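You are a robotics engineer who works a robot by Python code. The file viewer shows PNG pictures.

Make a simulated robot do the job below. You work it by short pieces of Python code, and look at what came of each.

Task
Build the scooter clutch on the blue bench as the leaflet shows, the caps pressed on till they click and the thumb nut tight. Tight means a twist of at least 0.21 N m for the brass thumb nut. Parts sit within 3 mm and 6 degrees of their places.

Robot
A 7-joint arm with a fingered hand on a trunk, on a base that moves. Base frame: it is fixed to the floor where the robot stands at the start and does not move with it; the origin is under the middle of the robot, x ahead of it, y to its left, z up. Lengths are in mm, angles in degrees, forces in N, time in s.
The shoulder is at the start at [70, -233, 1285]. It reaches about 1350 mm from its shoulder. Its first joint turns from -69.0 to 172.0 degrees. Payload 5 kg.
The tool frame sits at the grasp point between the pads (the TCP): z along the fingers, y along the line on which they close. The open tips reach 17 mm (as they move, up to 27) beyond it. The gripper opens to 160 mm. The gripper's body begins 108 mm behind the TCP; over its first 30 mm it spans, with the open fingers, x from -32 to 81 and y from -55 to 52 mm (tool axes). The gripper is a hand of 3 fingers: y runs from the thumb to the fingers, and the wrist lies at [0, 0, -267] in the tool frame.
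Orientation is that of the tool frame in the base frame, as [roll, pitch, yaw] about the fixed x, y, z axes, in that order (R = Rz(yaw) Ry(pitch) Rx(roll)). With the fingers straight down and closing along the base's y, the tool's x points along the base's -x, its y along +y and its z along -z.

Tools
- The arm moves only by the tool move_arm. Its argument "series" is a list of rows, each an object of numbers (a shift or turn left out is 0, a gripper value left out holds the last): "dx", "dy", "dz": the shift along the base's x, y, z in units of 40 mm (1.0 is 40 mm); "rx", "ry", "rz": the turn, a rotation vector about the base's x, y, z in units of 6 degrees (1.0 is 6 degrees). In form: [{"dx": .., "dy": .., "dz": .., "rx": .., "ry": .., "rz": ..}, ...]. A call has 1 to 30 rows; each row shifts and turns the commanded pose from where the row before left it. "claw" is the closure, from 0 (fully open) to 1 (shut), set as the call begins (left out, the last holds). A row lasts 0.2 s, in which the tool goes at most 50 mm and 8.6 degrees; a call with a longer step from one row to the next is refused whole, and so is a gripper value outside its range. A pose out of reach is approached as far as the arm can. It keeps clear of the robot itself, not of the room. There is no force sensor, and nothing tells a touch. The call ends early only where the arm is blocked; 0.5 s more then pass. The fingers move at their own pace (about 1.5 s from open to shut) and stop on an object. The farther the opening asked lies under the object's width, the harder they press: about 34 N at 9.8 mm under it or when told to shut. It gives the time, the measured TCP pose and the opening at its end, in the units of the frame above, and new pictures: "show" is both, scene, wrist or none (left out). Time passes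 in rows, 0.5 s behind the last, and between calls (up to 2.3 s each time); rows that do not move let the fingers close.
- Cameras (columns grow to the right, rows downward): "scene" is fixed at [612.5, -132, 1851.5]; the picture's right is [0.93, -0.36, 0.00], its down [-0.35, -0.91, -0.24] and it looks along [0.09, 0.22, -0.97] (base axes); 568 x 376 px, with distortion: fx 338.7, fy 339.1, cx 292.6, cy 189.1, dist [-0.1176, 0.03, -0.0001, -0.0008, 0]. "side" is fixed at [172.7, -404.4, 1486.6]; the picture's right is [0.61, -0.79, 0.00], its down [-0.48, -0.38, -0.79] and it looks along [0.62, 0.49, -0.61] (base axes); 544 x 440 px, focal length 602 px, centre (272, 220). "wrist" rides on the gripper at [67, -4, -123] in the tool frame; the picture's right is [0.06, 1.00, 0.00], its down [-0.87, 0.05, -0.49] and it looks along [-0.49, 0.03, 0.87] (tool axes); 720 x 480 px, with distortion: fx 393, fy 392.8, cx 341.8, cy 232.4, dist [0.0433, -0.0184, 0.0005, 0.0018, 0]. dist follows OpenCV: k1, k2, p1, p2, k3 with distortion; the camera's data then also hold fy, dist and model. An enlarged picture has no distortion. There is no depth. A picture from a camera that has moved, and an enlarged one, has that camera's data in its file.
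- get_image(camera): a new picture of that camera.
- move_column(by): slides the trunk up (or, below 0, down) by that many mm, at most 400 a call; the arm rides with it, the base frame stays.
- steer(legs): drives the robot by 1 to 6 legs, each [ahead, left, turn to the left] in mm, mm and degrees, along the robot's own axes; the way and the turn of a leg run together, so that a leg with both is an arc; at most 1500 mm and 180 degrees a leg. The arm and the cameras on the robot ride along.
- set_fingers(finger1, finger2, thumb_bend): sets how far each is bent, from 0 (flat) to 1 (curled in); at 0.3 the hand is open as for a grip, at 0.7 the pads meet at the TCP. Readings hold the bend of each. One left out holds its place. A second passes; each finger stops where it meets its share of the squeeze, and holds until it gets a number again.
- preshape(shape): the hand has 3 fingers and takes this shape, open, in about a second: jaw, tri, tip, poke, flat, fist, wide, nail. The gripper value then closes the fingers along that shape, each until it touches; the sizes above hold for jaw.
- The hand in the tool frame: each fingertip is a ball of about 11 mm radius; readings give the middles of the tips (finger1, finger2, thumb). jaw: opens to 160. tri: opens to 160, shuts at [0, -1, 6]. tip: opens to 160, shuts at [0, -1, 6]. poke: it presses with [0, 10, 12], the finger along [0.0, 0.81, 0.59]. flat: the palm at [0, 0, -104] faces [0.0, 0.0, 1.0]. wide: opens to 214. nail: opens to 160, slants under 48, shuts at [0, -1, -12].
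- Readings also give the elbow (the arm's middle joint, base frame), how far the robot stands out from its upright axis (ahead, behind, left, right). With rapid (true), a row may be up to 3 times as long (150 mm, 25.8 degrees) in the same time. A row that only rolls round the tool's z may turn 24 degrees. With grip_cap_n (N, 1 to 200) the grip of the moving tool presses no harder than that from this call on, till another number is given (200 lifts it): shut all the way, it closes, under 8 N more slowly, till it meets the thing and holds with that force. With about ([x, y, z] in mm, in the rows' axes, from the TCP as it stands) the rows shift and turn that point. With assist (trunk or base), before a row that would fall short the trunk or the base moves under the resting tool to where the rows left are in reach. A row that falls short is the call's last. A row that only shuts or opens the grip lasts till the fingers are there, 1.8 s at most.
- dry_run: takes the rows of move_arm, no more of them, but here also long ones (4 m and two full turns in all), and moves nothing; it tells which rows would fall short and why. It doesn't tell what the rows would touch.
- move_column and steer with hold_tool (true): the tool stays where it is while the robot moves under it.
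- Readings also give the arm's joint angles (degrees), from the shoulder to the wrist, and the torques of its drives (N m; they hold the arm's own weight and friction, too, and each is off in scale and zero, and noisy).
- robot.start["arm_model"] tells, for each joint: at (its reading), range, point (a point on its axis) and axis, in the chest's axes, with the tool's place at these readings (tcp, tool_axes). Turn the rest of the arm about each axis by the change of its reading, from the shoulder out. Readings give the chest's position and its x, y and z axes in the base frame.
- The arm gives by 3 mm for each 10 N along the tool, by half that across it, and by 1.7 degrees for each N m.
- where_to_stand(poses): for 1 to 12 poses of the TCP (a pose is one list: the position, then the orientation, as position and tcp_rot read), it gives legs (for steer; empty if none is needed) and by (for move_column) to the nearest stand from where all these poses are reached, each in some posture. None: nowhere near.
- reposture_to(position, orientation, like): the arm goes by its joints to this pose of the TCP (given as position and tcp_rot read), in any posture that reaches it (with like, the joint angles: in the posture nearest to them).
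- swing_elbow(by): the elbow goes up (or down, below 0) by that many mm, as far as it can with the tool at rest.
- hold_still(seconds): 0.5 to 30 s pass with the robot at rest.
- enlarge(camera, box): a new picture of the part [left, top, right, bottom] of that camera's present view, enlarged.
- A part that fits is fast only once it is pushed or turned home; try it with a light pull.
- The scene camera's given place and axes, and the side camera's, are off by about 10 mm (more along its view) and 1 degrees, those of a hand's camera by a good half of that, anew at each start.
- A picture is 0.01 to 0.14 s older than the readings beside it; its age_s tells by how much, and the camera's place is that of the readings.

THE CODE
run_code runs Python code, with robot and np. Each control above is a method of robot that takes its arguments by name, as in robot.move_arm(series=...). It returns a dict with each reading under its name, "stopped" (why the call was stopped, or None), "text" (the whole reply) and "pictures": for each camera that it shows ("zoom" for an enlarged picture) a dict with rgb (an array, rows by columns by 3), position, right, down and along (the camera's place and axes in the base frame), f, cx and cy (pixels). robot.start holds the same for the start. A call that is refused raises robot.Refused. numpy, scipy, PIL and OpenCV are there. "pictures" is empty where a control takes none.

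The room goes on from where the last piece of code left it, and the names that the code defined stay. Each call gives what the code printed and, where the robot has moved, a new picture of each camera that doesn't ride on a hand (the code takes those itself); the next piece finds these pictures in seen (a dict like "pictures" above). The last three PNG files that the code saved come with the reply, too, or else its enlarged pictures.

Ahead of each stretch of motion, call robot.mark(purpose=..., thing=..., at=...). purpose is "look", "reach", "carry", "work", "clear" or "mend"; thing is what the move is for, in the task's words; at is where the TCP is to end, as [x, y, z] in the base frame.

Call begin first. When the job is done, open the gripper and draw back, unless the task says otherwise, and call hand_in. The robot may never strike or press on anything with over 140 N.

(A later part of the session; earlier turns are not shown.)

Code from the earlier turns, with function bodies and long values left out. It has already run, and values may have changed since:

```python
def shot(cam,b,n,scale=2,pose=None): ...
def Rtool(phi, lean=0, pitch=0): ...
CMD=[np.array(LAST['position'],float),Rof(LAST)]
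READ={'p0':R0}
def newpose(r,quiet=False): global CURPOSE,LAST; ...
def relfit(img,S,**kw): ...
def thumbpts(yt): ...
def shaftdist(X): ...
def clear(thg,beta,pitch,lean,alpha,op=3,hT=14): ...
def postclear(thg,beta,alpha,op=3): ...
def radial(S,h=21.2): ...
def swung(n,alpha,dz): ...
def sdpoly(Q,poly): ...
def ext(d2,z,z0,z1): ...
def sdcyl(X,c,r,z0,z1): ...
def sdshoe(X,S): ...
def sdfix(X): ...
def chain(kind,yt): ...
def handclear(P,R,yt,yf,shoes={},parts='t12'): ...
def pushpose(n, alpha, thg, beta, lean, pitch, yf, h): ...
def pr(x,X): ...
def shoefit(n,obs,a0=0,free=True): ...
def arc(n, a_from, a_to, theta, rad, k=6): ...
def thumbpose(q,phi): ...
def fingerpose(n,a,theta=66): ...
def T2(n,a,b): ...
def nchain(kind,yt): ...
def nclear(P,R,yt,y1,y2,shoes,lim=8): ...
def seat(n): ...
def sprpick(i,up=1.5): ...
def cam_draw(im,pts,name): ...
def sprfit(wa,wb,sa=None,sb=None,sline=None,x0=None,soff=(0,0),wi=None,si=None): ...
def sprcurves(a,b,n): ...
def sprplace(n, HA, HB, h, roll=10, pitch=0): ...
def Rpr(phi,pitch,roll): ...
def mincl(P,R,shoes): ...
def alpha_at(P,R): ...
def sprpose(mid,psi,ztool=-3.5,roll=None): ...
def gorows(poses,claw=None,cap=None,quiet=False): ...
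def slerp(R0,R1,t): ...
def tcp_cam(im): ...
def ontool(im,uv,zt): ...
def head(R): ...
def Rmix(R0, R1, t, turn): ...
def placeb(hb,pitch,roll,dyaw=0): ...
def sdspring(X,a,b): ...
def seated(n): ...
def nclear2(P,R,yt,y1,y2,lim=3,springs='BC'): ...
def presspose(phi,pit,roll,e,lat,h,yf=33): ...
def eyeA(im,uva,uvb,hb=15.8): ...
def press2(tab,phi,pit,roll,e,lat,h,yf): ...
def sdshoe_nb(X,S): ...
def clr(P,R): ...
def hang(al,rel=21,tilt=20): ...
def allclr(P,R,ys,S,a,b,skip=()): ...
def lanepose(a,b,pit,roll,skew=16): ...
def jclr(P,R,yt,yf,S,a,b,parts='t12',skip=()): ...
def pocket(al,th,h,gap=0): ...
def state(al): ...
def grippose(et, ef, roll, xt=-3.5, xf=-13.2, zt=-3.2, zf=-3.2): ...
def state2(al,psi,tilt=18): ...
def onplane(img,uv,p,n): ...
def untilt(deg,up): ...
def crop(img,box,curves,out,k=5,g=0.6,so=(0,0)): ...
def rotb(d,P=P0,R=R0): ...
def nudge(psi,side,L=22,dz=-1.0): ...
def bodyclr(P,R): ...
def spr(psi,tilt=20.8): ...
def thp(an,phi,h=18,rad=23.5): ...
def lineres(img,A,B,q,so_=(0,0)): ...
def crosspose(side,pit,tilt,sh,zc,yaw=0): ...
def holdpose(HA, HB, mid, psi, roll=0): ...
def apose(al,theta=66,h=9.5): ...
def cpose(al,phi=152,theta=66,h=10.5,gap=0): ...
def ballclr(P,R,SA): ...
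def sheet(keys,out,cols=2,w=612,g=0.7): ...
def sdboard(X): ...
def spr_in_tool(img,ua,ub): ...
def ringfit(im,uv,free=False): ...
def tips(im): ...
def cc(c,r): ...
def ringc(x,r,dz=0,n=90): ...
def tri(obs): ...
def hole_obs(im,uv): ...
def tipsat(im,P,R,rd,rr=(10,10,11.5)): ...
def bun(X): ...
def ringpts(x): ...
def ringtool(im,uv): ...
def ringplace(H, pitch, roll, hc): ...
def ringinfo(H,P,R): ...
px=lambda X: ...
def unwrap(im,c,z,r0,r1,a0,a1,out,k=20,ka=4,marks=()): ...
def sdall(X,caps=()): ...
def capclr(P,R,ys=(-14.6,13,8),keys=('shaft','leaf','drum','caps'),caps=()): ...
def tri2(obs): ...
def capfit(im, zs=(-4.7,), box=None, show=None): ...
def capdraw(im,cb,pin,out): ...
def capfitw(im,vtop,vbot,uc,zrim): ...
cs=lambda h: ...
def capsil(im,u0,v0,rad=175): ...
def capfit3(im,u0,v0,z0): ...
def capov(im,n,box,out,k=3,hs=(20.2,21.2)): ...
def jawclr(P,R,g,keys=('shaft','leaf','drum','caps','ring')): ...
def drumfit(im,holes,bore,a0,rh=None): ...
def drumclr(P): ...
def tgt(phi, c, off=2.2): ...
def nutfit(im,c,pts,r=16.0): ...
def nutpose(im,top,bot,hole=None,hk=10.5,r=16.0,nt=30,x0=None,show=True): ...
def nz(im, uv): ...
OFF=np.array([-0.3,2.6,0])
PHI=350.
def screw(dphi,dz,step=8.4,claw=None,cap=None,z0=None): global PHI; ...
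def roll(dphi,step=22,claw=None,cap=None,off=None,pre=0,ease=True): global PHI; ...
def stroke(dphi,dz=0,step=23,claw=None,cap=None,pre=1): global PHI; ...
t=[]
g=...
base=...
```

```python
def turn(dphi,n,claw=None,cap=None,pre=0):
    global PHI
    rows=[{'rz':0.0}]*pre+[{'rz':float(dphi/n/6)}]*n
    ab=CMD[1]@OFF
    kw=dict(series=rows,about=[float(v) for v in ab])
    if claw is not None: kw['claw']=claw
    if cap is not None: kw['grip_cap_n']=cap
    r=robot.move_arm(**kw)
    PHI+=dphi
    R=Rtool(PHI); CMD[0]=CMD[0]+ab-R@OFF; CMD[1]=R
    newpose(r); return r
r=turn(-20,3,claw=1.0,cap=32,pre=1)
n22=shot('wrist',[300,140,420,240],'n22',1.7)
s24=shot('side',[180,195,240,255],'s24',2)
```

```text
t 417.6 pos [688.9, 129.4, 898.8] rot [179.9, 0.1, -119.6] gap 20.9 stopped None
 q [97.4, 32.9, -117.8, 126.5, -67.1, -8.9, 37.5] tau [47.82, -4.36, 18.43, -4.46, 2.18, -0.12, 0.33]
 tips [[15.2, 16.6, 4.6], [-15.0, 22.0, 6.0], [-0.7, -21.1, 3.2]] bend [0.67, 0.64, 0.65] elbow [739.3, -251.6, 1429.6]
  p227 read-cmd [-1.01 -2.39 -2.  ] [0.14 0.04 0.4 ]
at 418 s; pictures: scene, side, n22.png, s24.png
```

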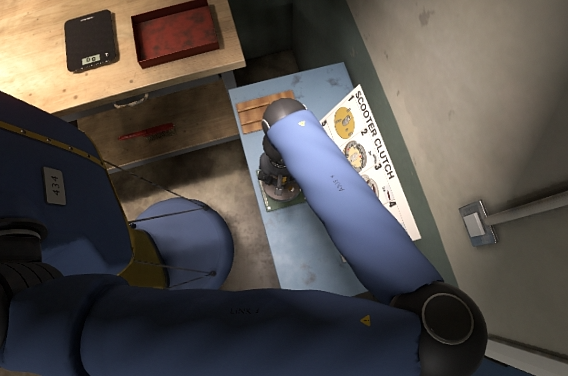

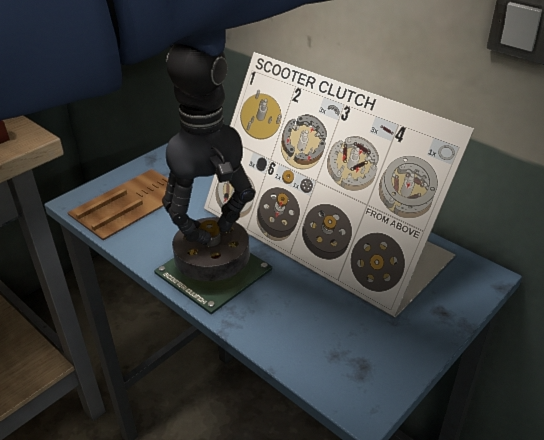

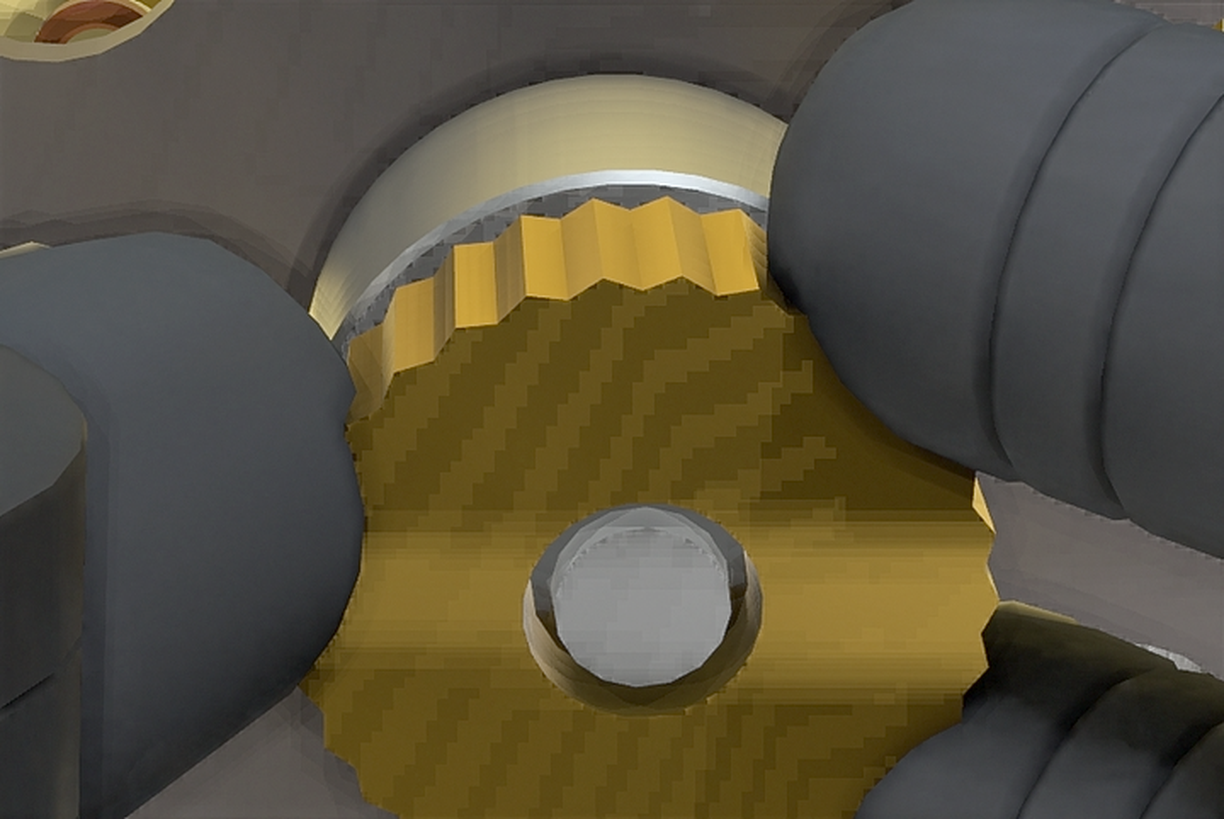

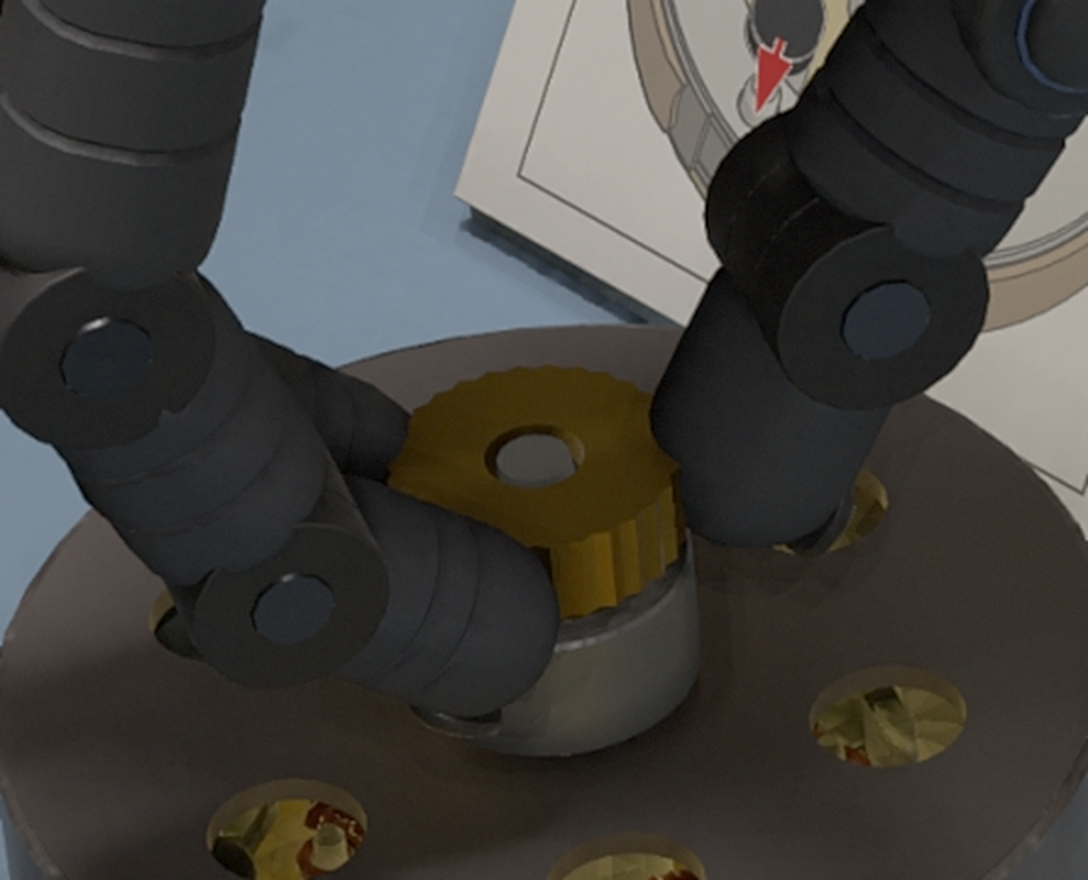

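```python
from PIL import Image, ImageOps
a=Image.open('s23.png').crop((380,340,720,640)).resize((1020,900),Image.LANCZOS)
b=Image.open('s24.png').crop((380,340,720,640)).resize((1020,900),Image.LANCZOS)
im=Image.new('RGB',(2040,900)); im.paste(a,(0,0)); im.paste(b,(1020,0))
im=Image.fromarray((255*(np.array(im)/255.)**0.6).astype('uint8')); im.save('cmp.png')
top20=[(648,212),(570,222),(494,245),(427,283),(370,334),(726,217),(800,238),(1001,513),(997,579),(977,644),(308,656),(338,715),(383,766)]
top21=[(618,220),(697,220),(775,235),(540,237),(468,265),(405,309),(354,363),(1002,488),(1005,555),(324,689),(360,744)]
top22=[(603,278),(682,276),(758,289),(527,296),(456,327),(396,373),(993,530),(999,600),(988,665),(324,747),(362,800)]
for im_,tp,h in [('n20',top20,(644,550)),('n21',top21,(648,556)),('n22',top22,(643,609))]:
    x=nutpose(im_,tp,[],h,x0=[0,3,2])
```

```text
n20 nut top in tool [0.06 3.22 0.45] tilt [0.3 0.2] tooth 6.8 rms 0.8 base [687.43 133.37 898.96] axis [ 0.    0.01 -1.  ]
n21 nut top in tool [-0.13  3.35  0.34] tilt [0.4 0.3] tooth 1.7 rms 0.9 base [687.08 132.13 898.7 ] axis [ 0.01  0.   -1.  ]
n22 nut top in tool [-2.33  3.17  0.03] tilt [0.8 0.3] tooth 0.1 rms 0.9 base [687.11 133.37 898.37] axis [ 0.01 -0.01 -1.  ]
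at 418 s; pictures: none, as the robot has not moved
```

```python
import os
print(os.getcwd(), os.path.exists('cmp.png'))
im.resize((1360,600),Image.LANCZOS).save('cmp2.png')
```

```text
/workdir/runs/start0 True
at 418 s; pictures: cmp2.png
```

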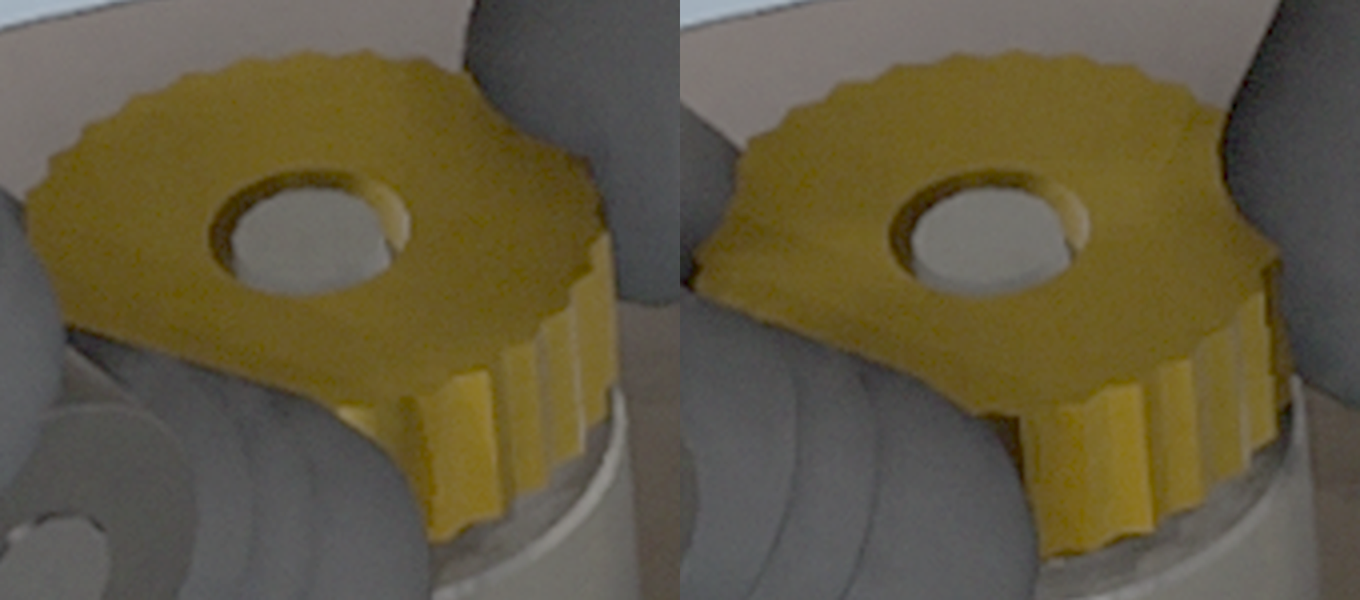

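```python
r=turn(-14,2,claw=1.0,cap=34)
n23=shot('wrist',[300,140,420,240],'n23',1.7)
s25=shot('side',[180,195,240,255],'s25',2)
```

```text
t 418.4 pos [686.7, 130.5, 898.2] rot [-180.0, -0.3, -133.2] gap 21.5 stopped None
 q [96.6, 33.1, -116.7, 126.5, -68.3, -9.0, 51.3] tau [46.75, -3.23, 19.54, -5.63, 2.86, -0.69, 0.47]
 tips [[14.8, 16.1, 4.7], [-15.0, 22.0, 6.0], [-0.7, -21.1, 3.2]] bend [0.68, 0.64, 0.65] elbow [741.1, -254.8, 1424.8]
  p228 read-cmd [-2.77 -0.83 -2.6 ] [-0.22  0.21  0.8 ]
at 418 s; pictures: scene, side, n23.png, s25.png
```

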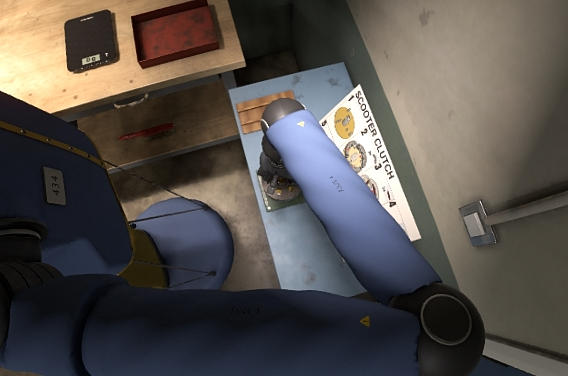

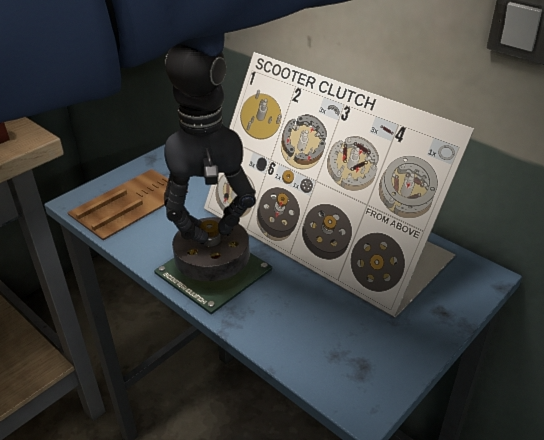

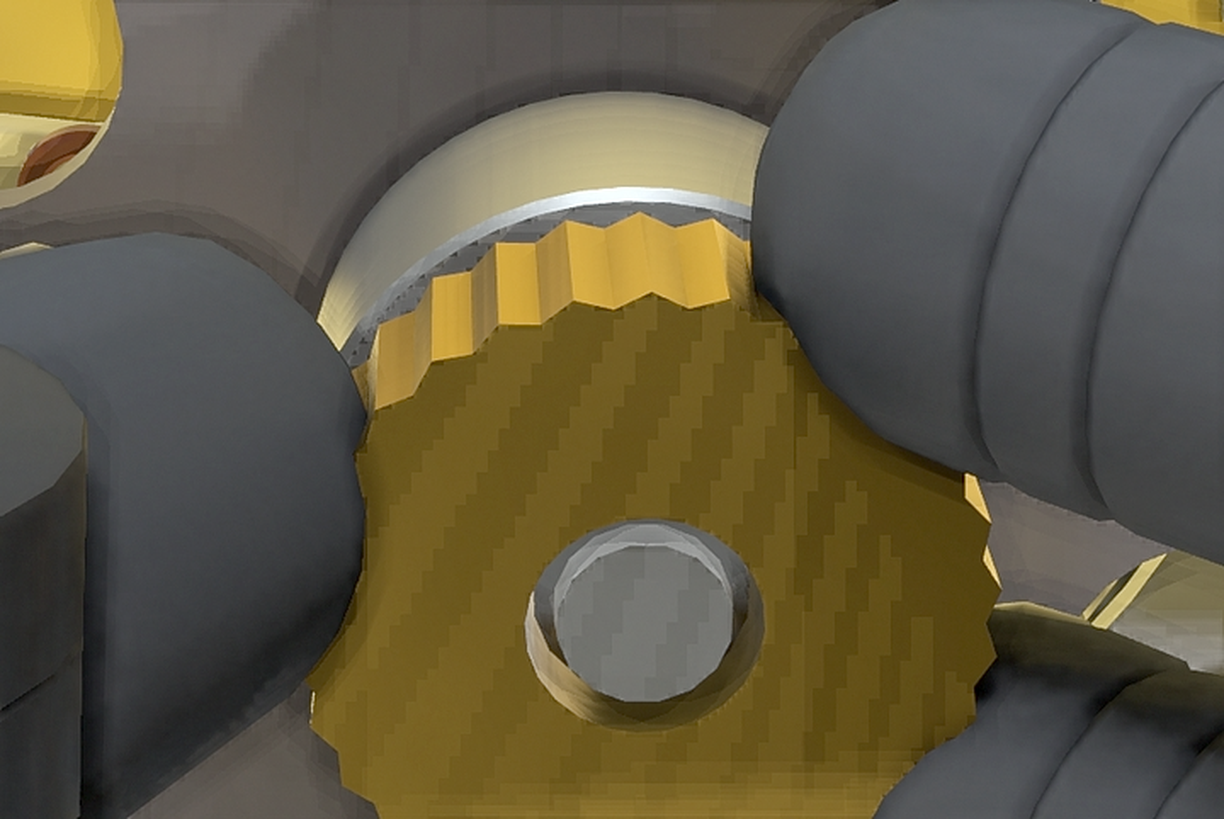

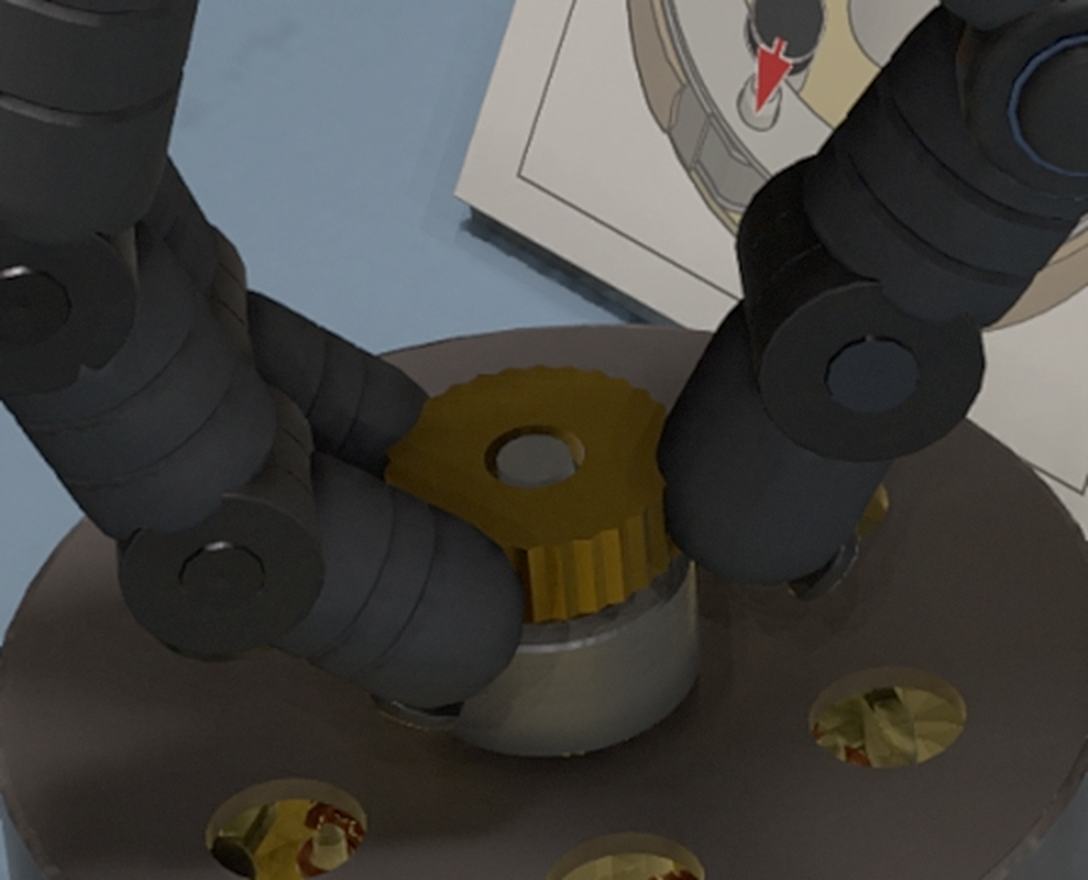

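```python
p0=CMD[0].copy(); R0=CMD[1].copy()
pe=np.array([620.,150.,1020.])
robot.mark(purpose='clear',thing='thumb nut',at=pe.tolist())
offs=[(0,0,0.3),(0,0,0.8),(0,0,12),(0,0,42),(-12,3,75),(-35,9,100),(-57,15,114)]
poses=[(p0+np.array(o),R0) for o in offs]+[(pe,R0)]
r=gorows(poses,claw=0.0)
f1=shot('side',[150,190,290,320],'f1',2)
f2=shot('wrist',[0,0,720,480],'f2',1.7)
```

```text
t 422.6 pos [618.0, 151.0, 1017.6] rot [-179.9, 0.0, -133.7] gap 160.0 stopped None
 q [109.1, 29.7, -113.4, 138.5, -68.9, 1.0, 67.0] tau [41.86, -3.79, 13.84, -5.83, 0.09, 0.47, 0.13]
 tips [[15.0, 91.5, 6.2], [-14.8, 91.3, 6.6], [-0.4, -91.9, 5.3]] bend [0.3, 0.3, 0.3] elbow [729.3, -226.4, 1536.0]
  p229 read-cmd [-2.   1.  -2.4] [-0.07 -0.07  0.3 ]
at 423 s; pictures: scene, side, f1.png, f2.png
```

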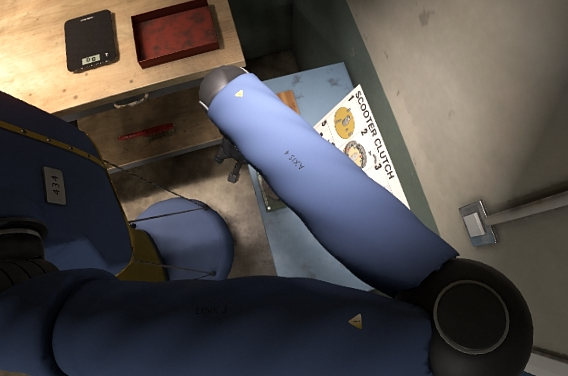

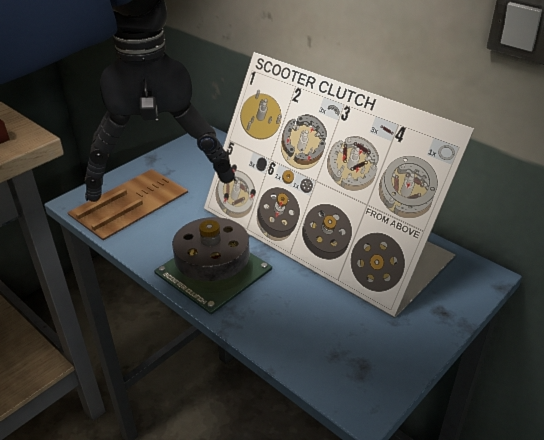

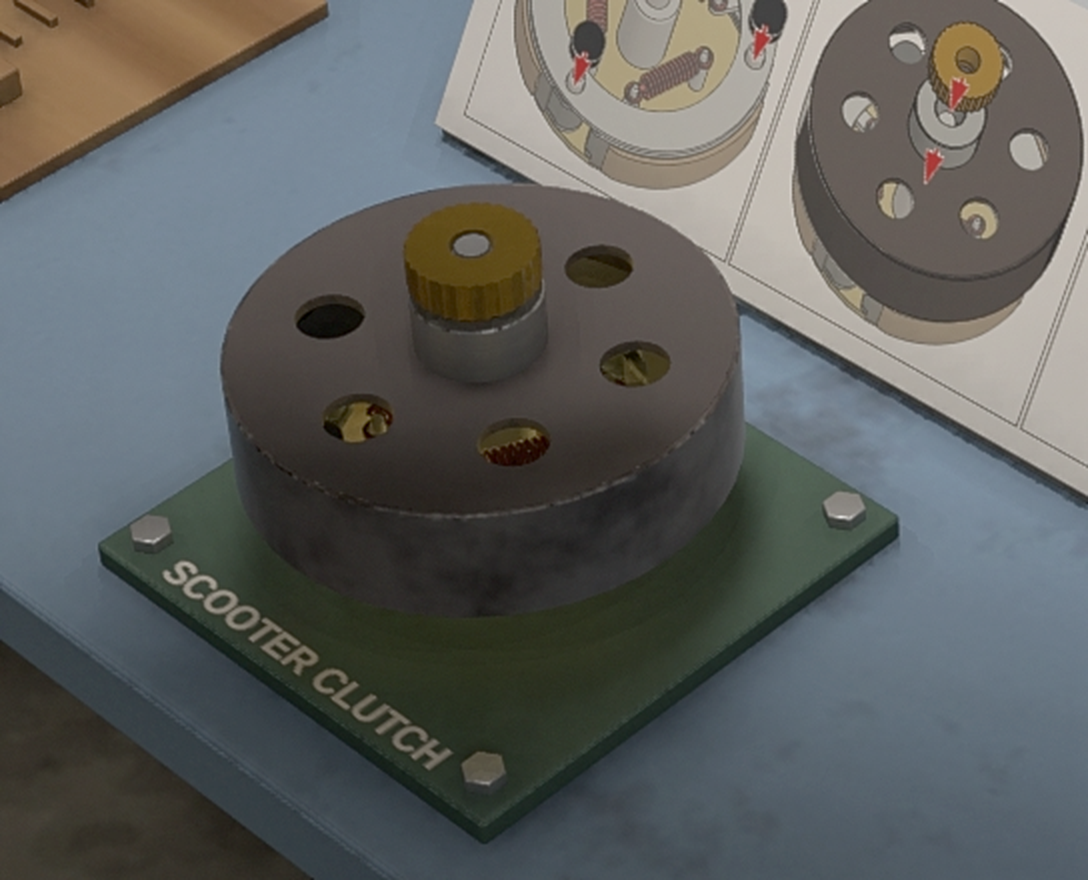

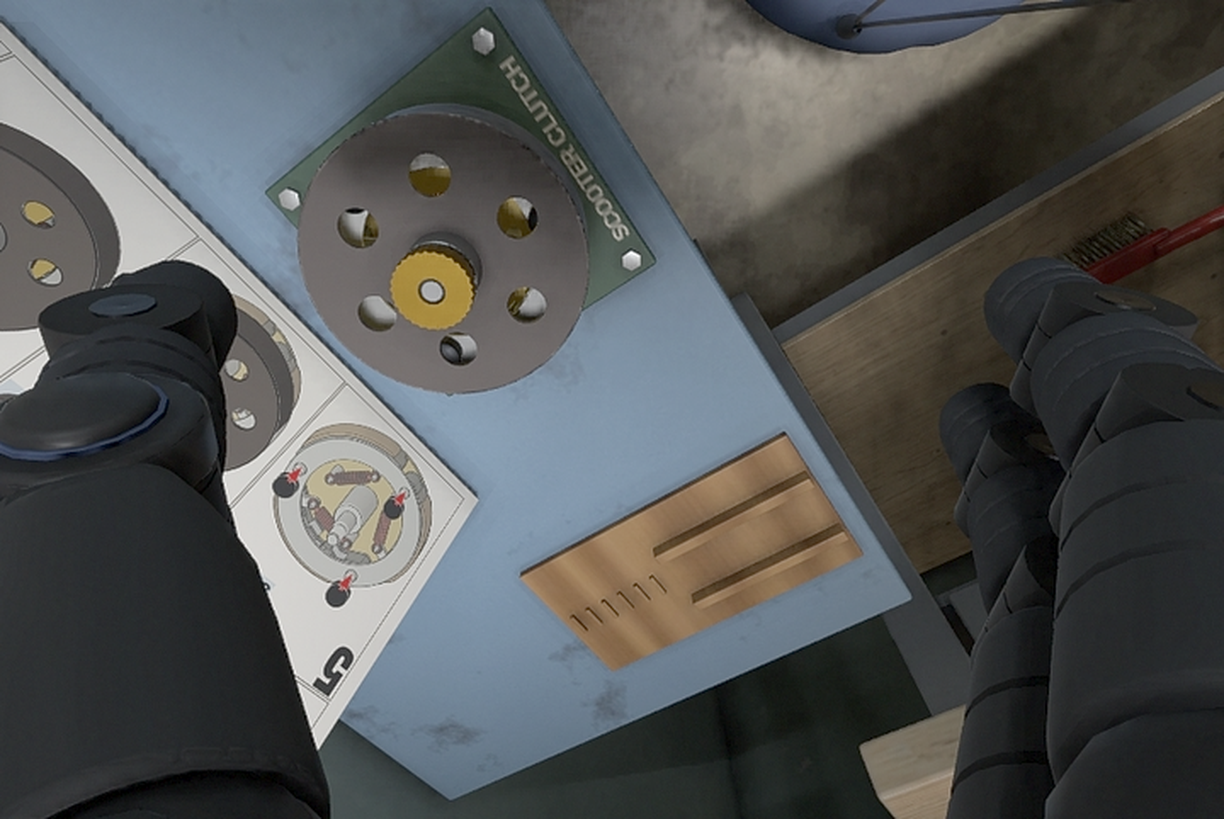

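```python
s26=shot('side',[180,195,240,255],'s26',2)
a=Image.open('s25.png').crop((380,340,720,640)).resize((680,600),Image.LANCZOS)
b=Image.open('s26.png').crop((380,340,720,640)).resize((680,600),Image.LANCZOS)
im=Image.new('RGB',(1360,600)); im.paste(a,(0,0)); im.paste(b,(680,0))
Image.fromarray((255*(np.array(im)/255.)**0.6).astype('uint8')).save('cmp3.png')
f3=shot('wrist',[140,10,410,240],'f3',1.7)
```

```text
at 423 s; pictures: s26.png, cmp3.png, f3.png
```

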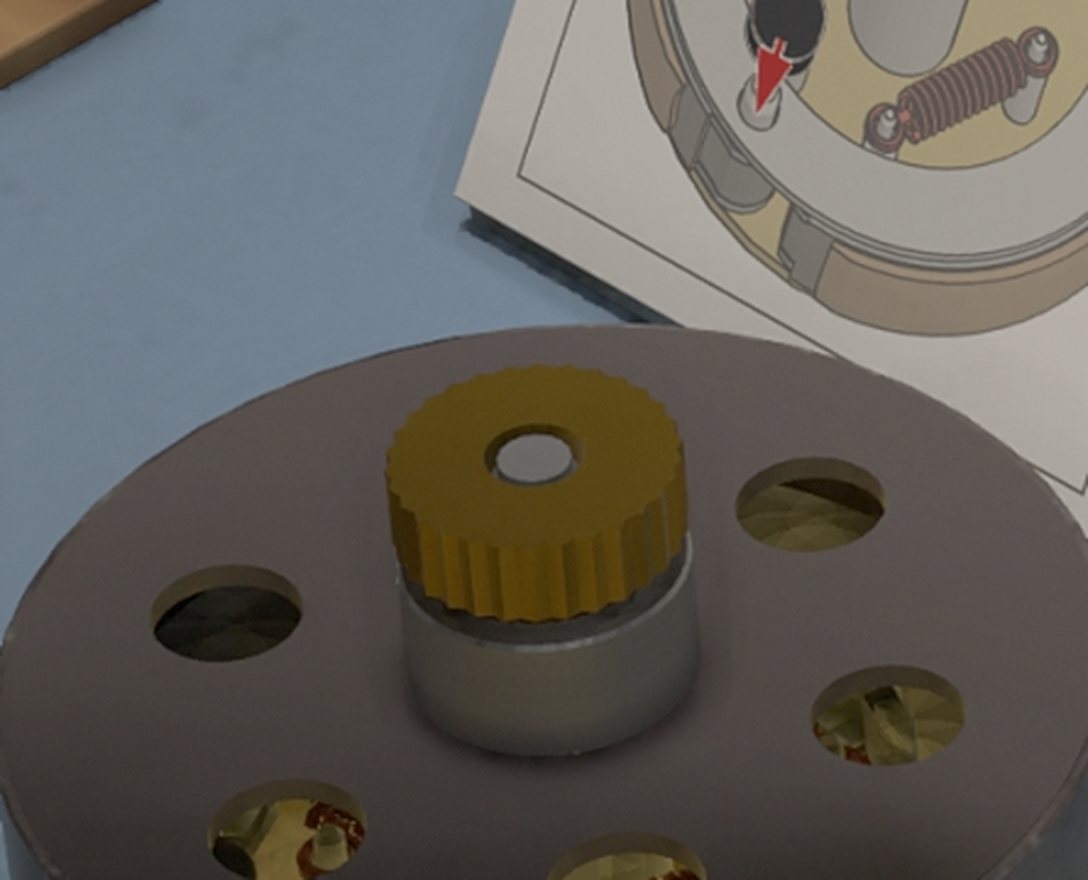

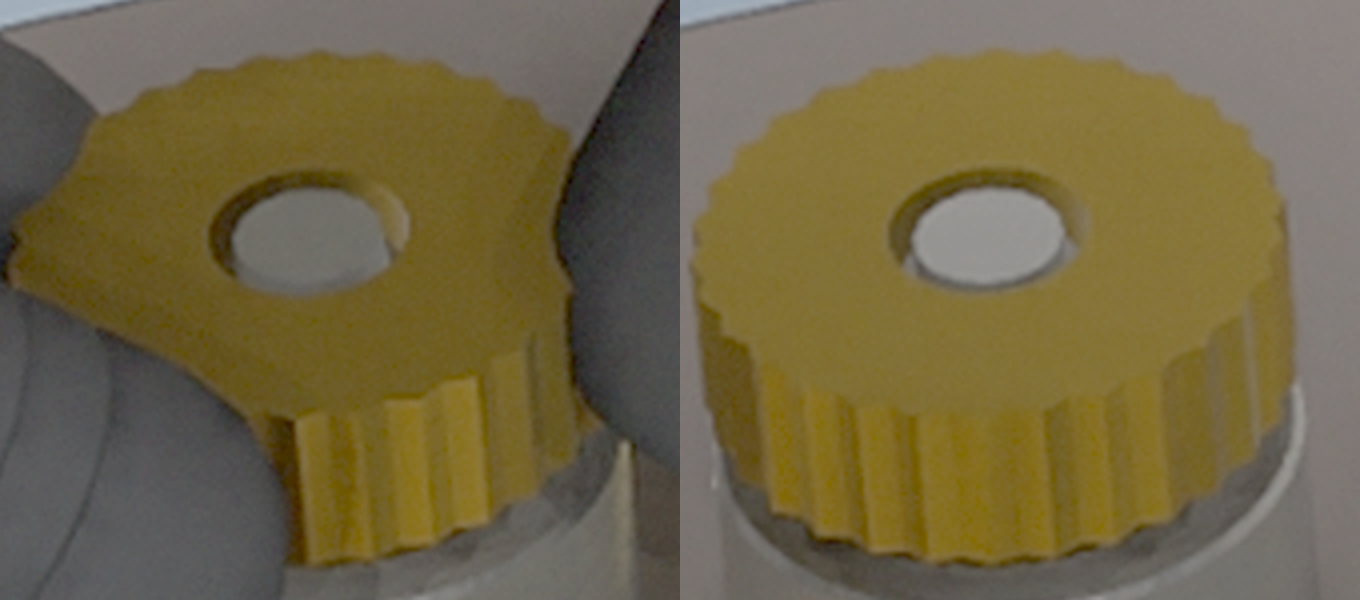

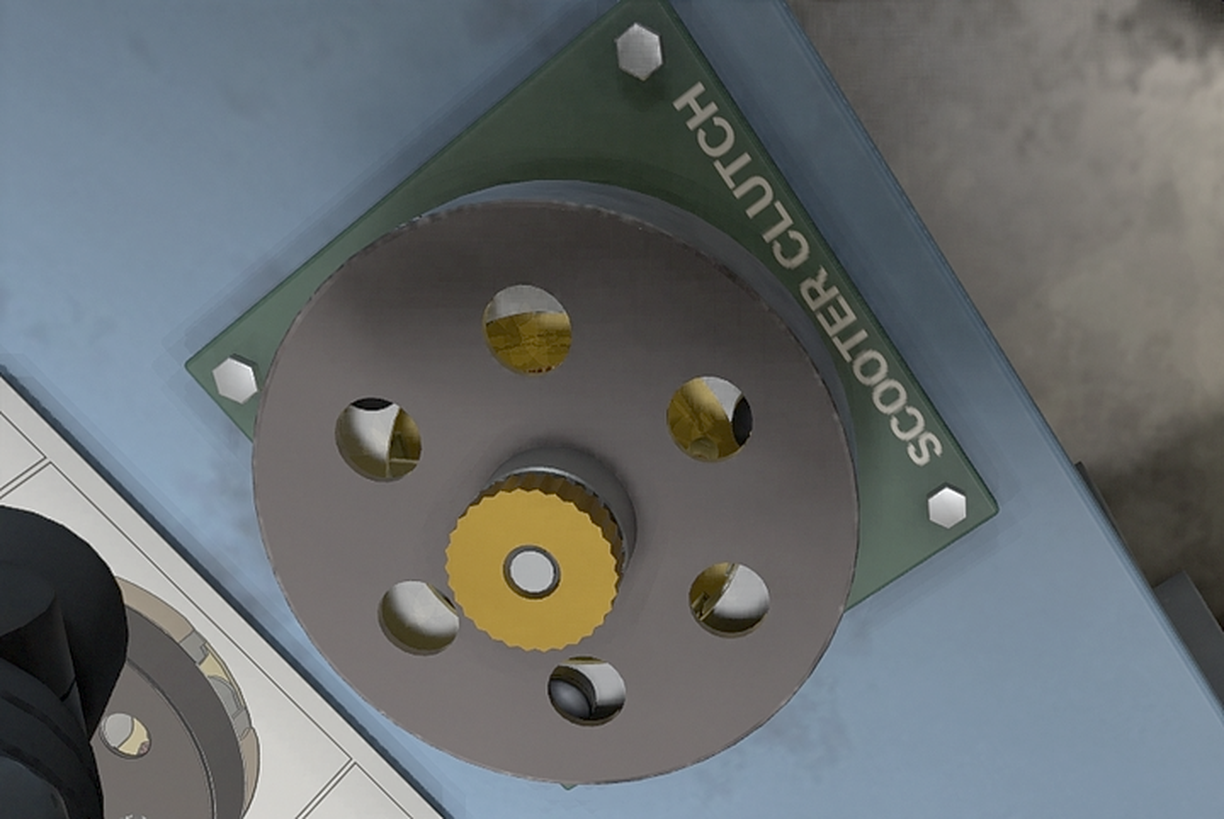

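Request:
hand_in()

```text
Handed in.
```

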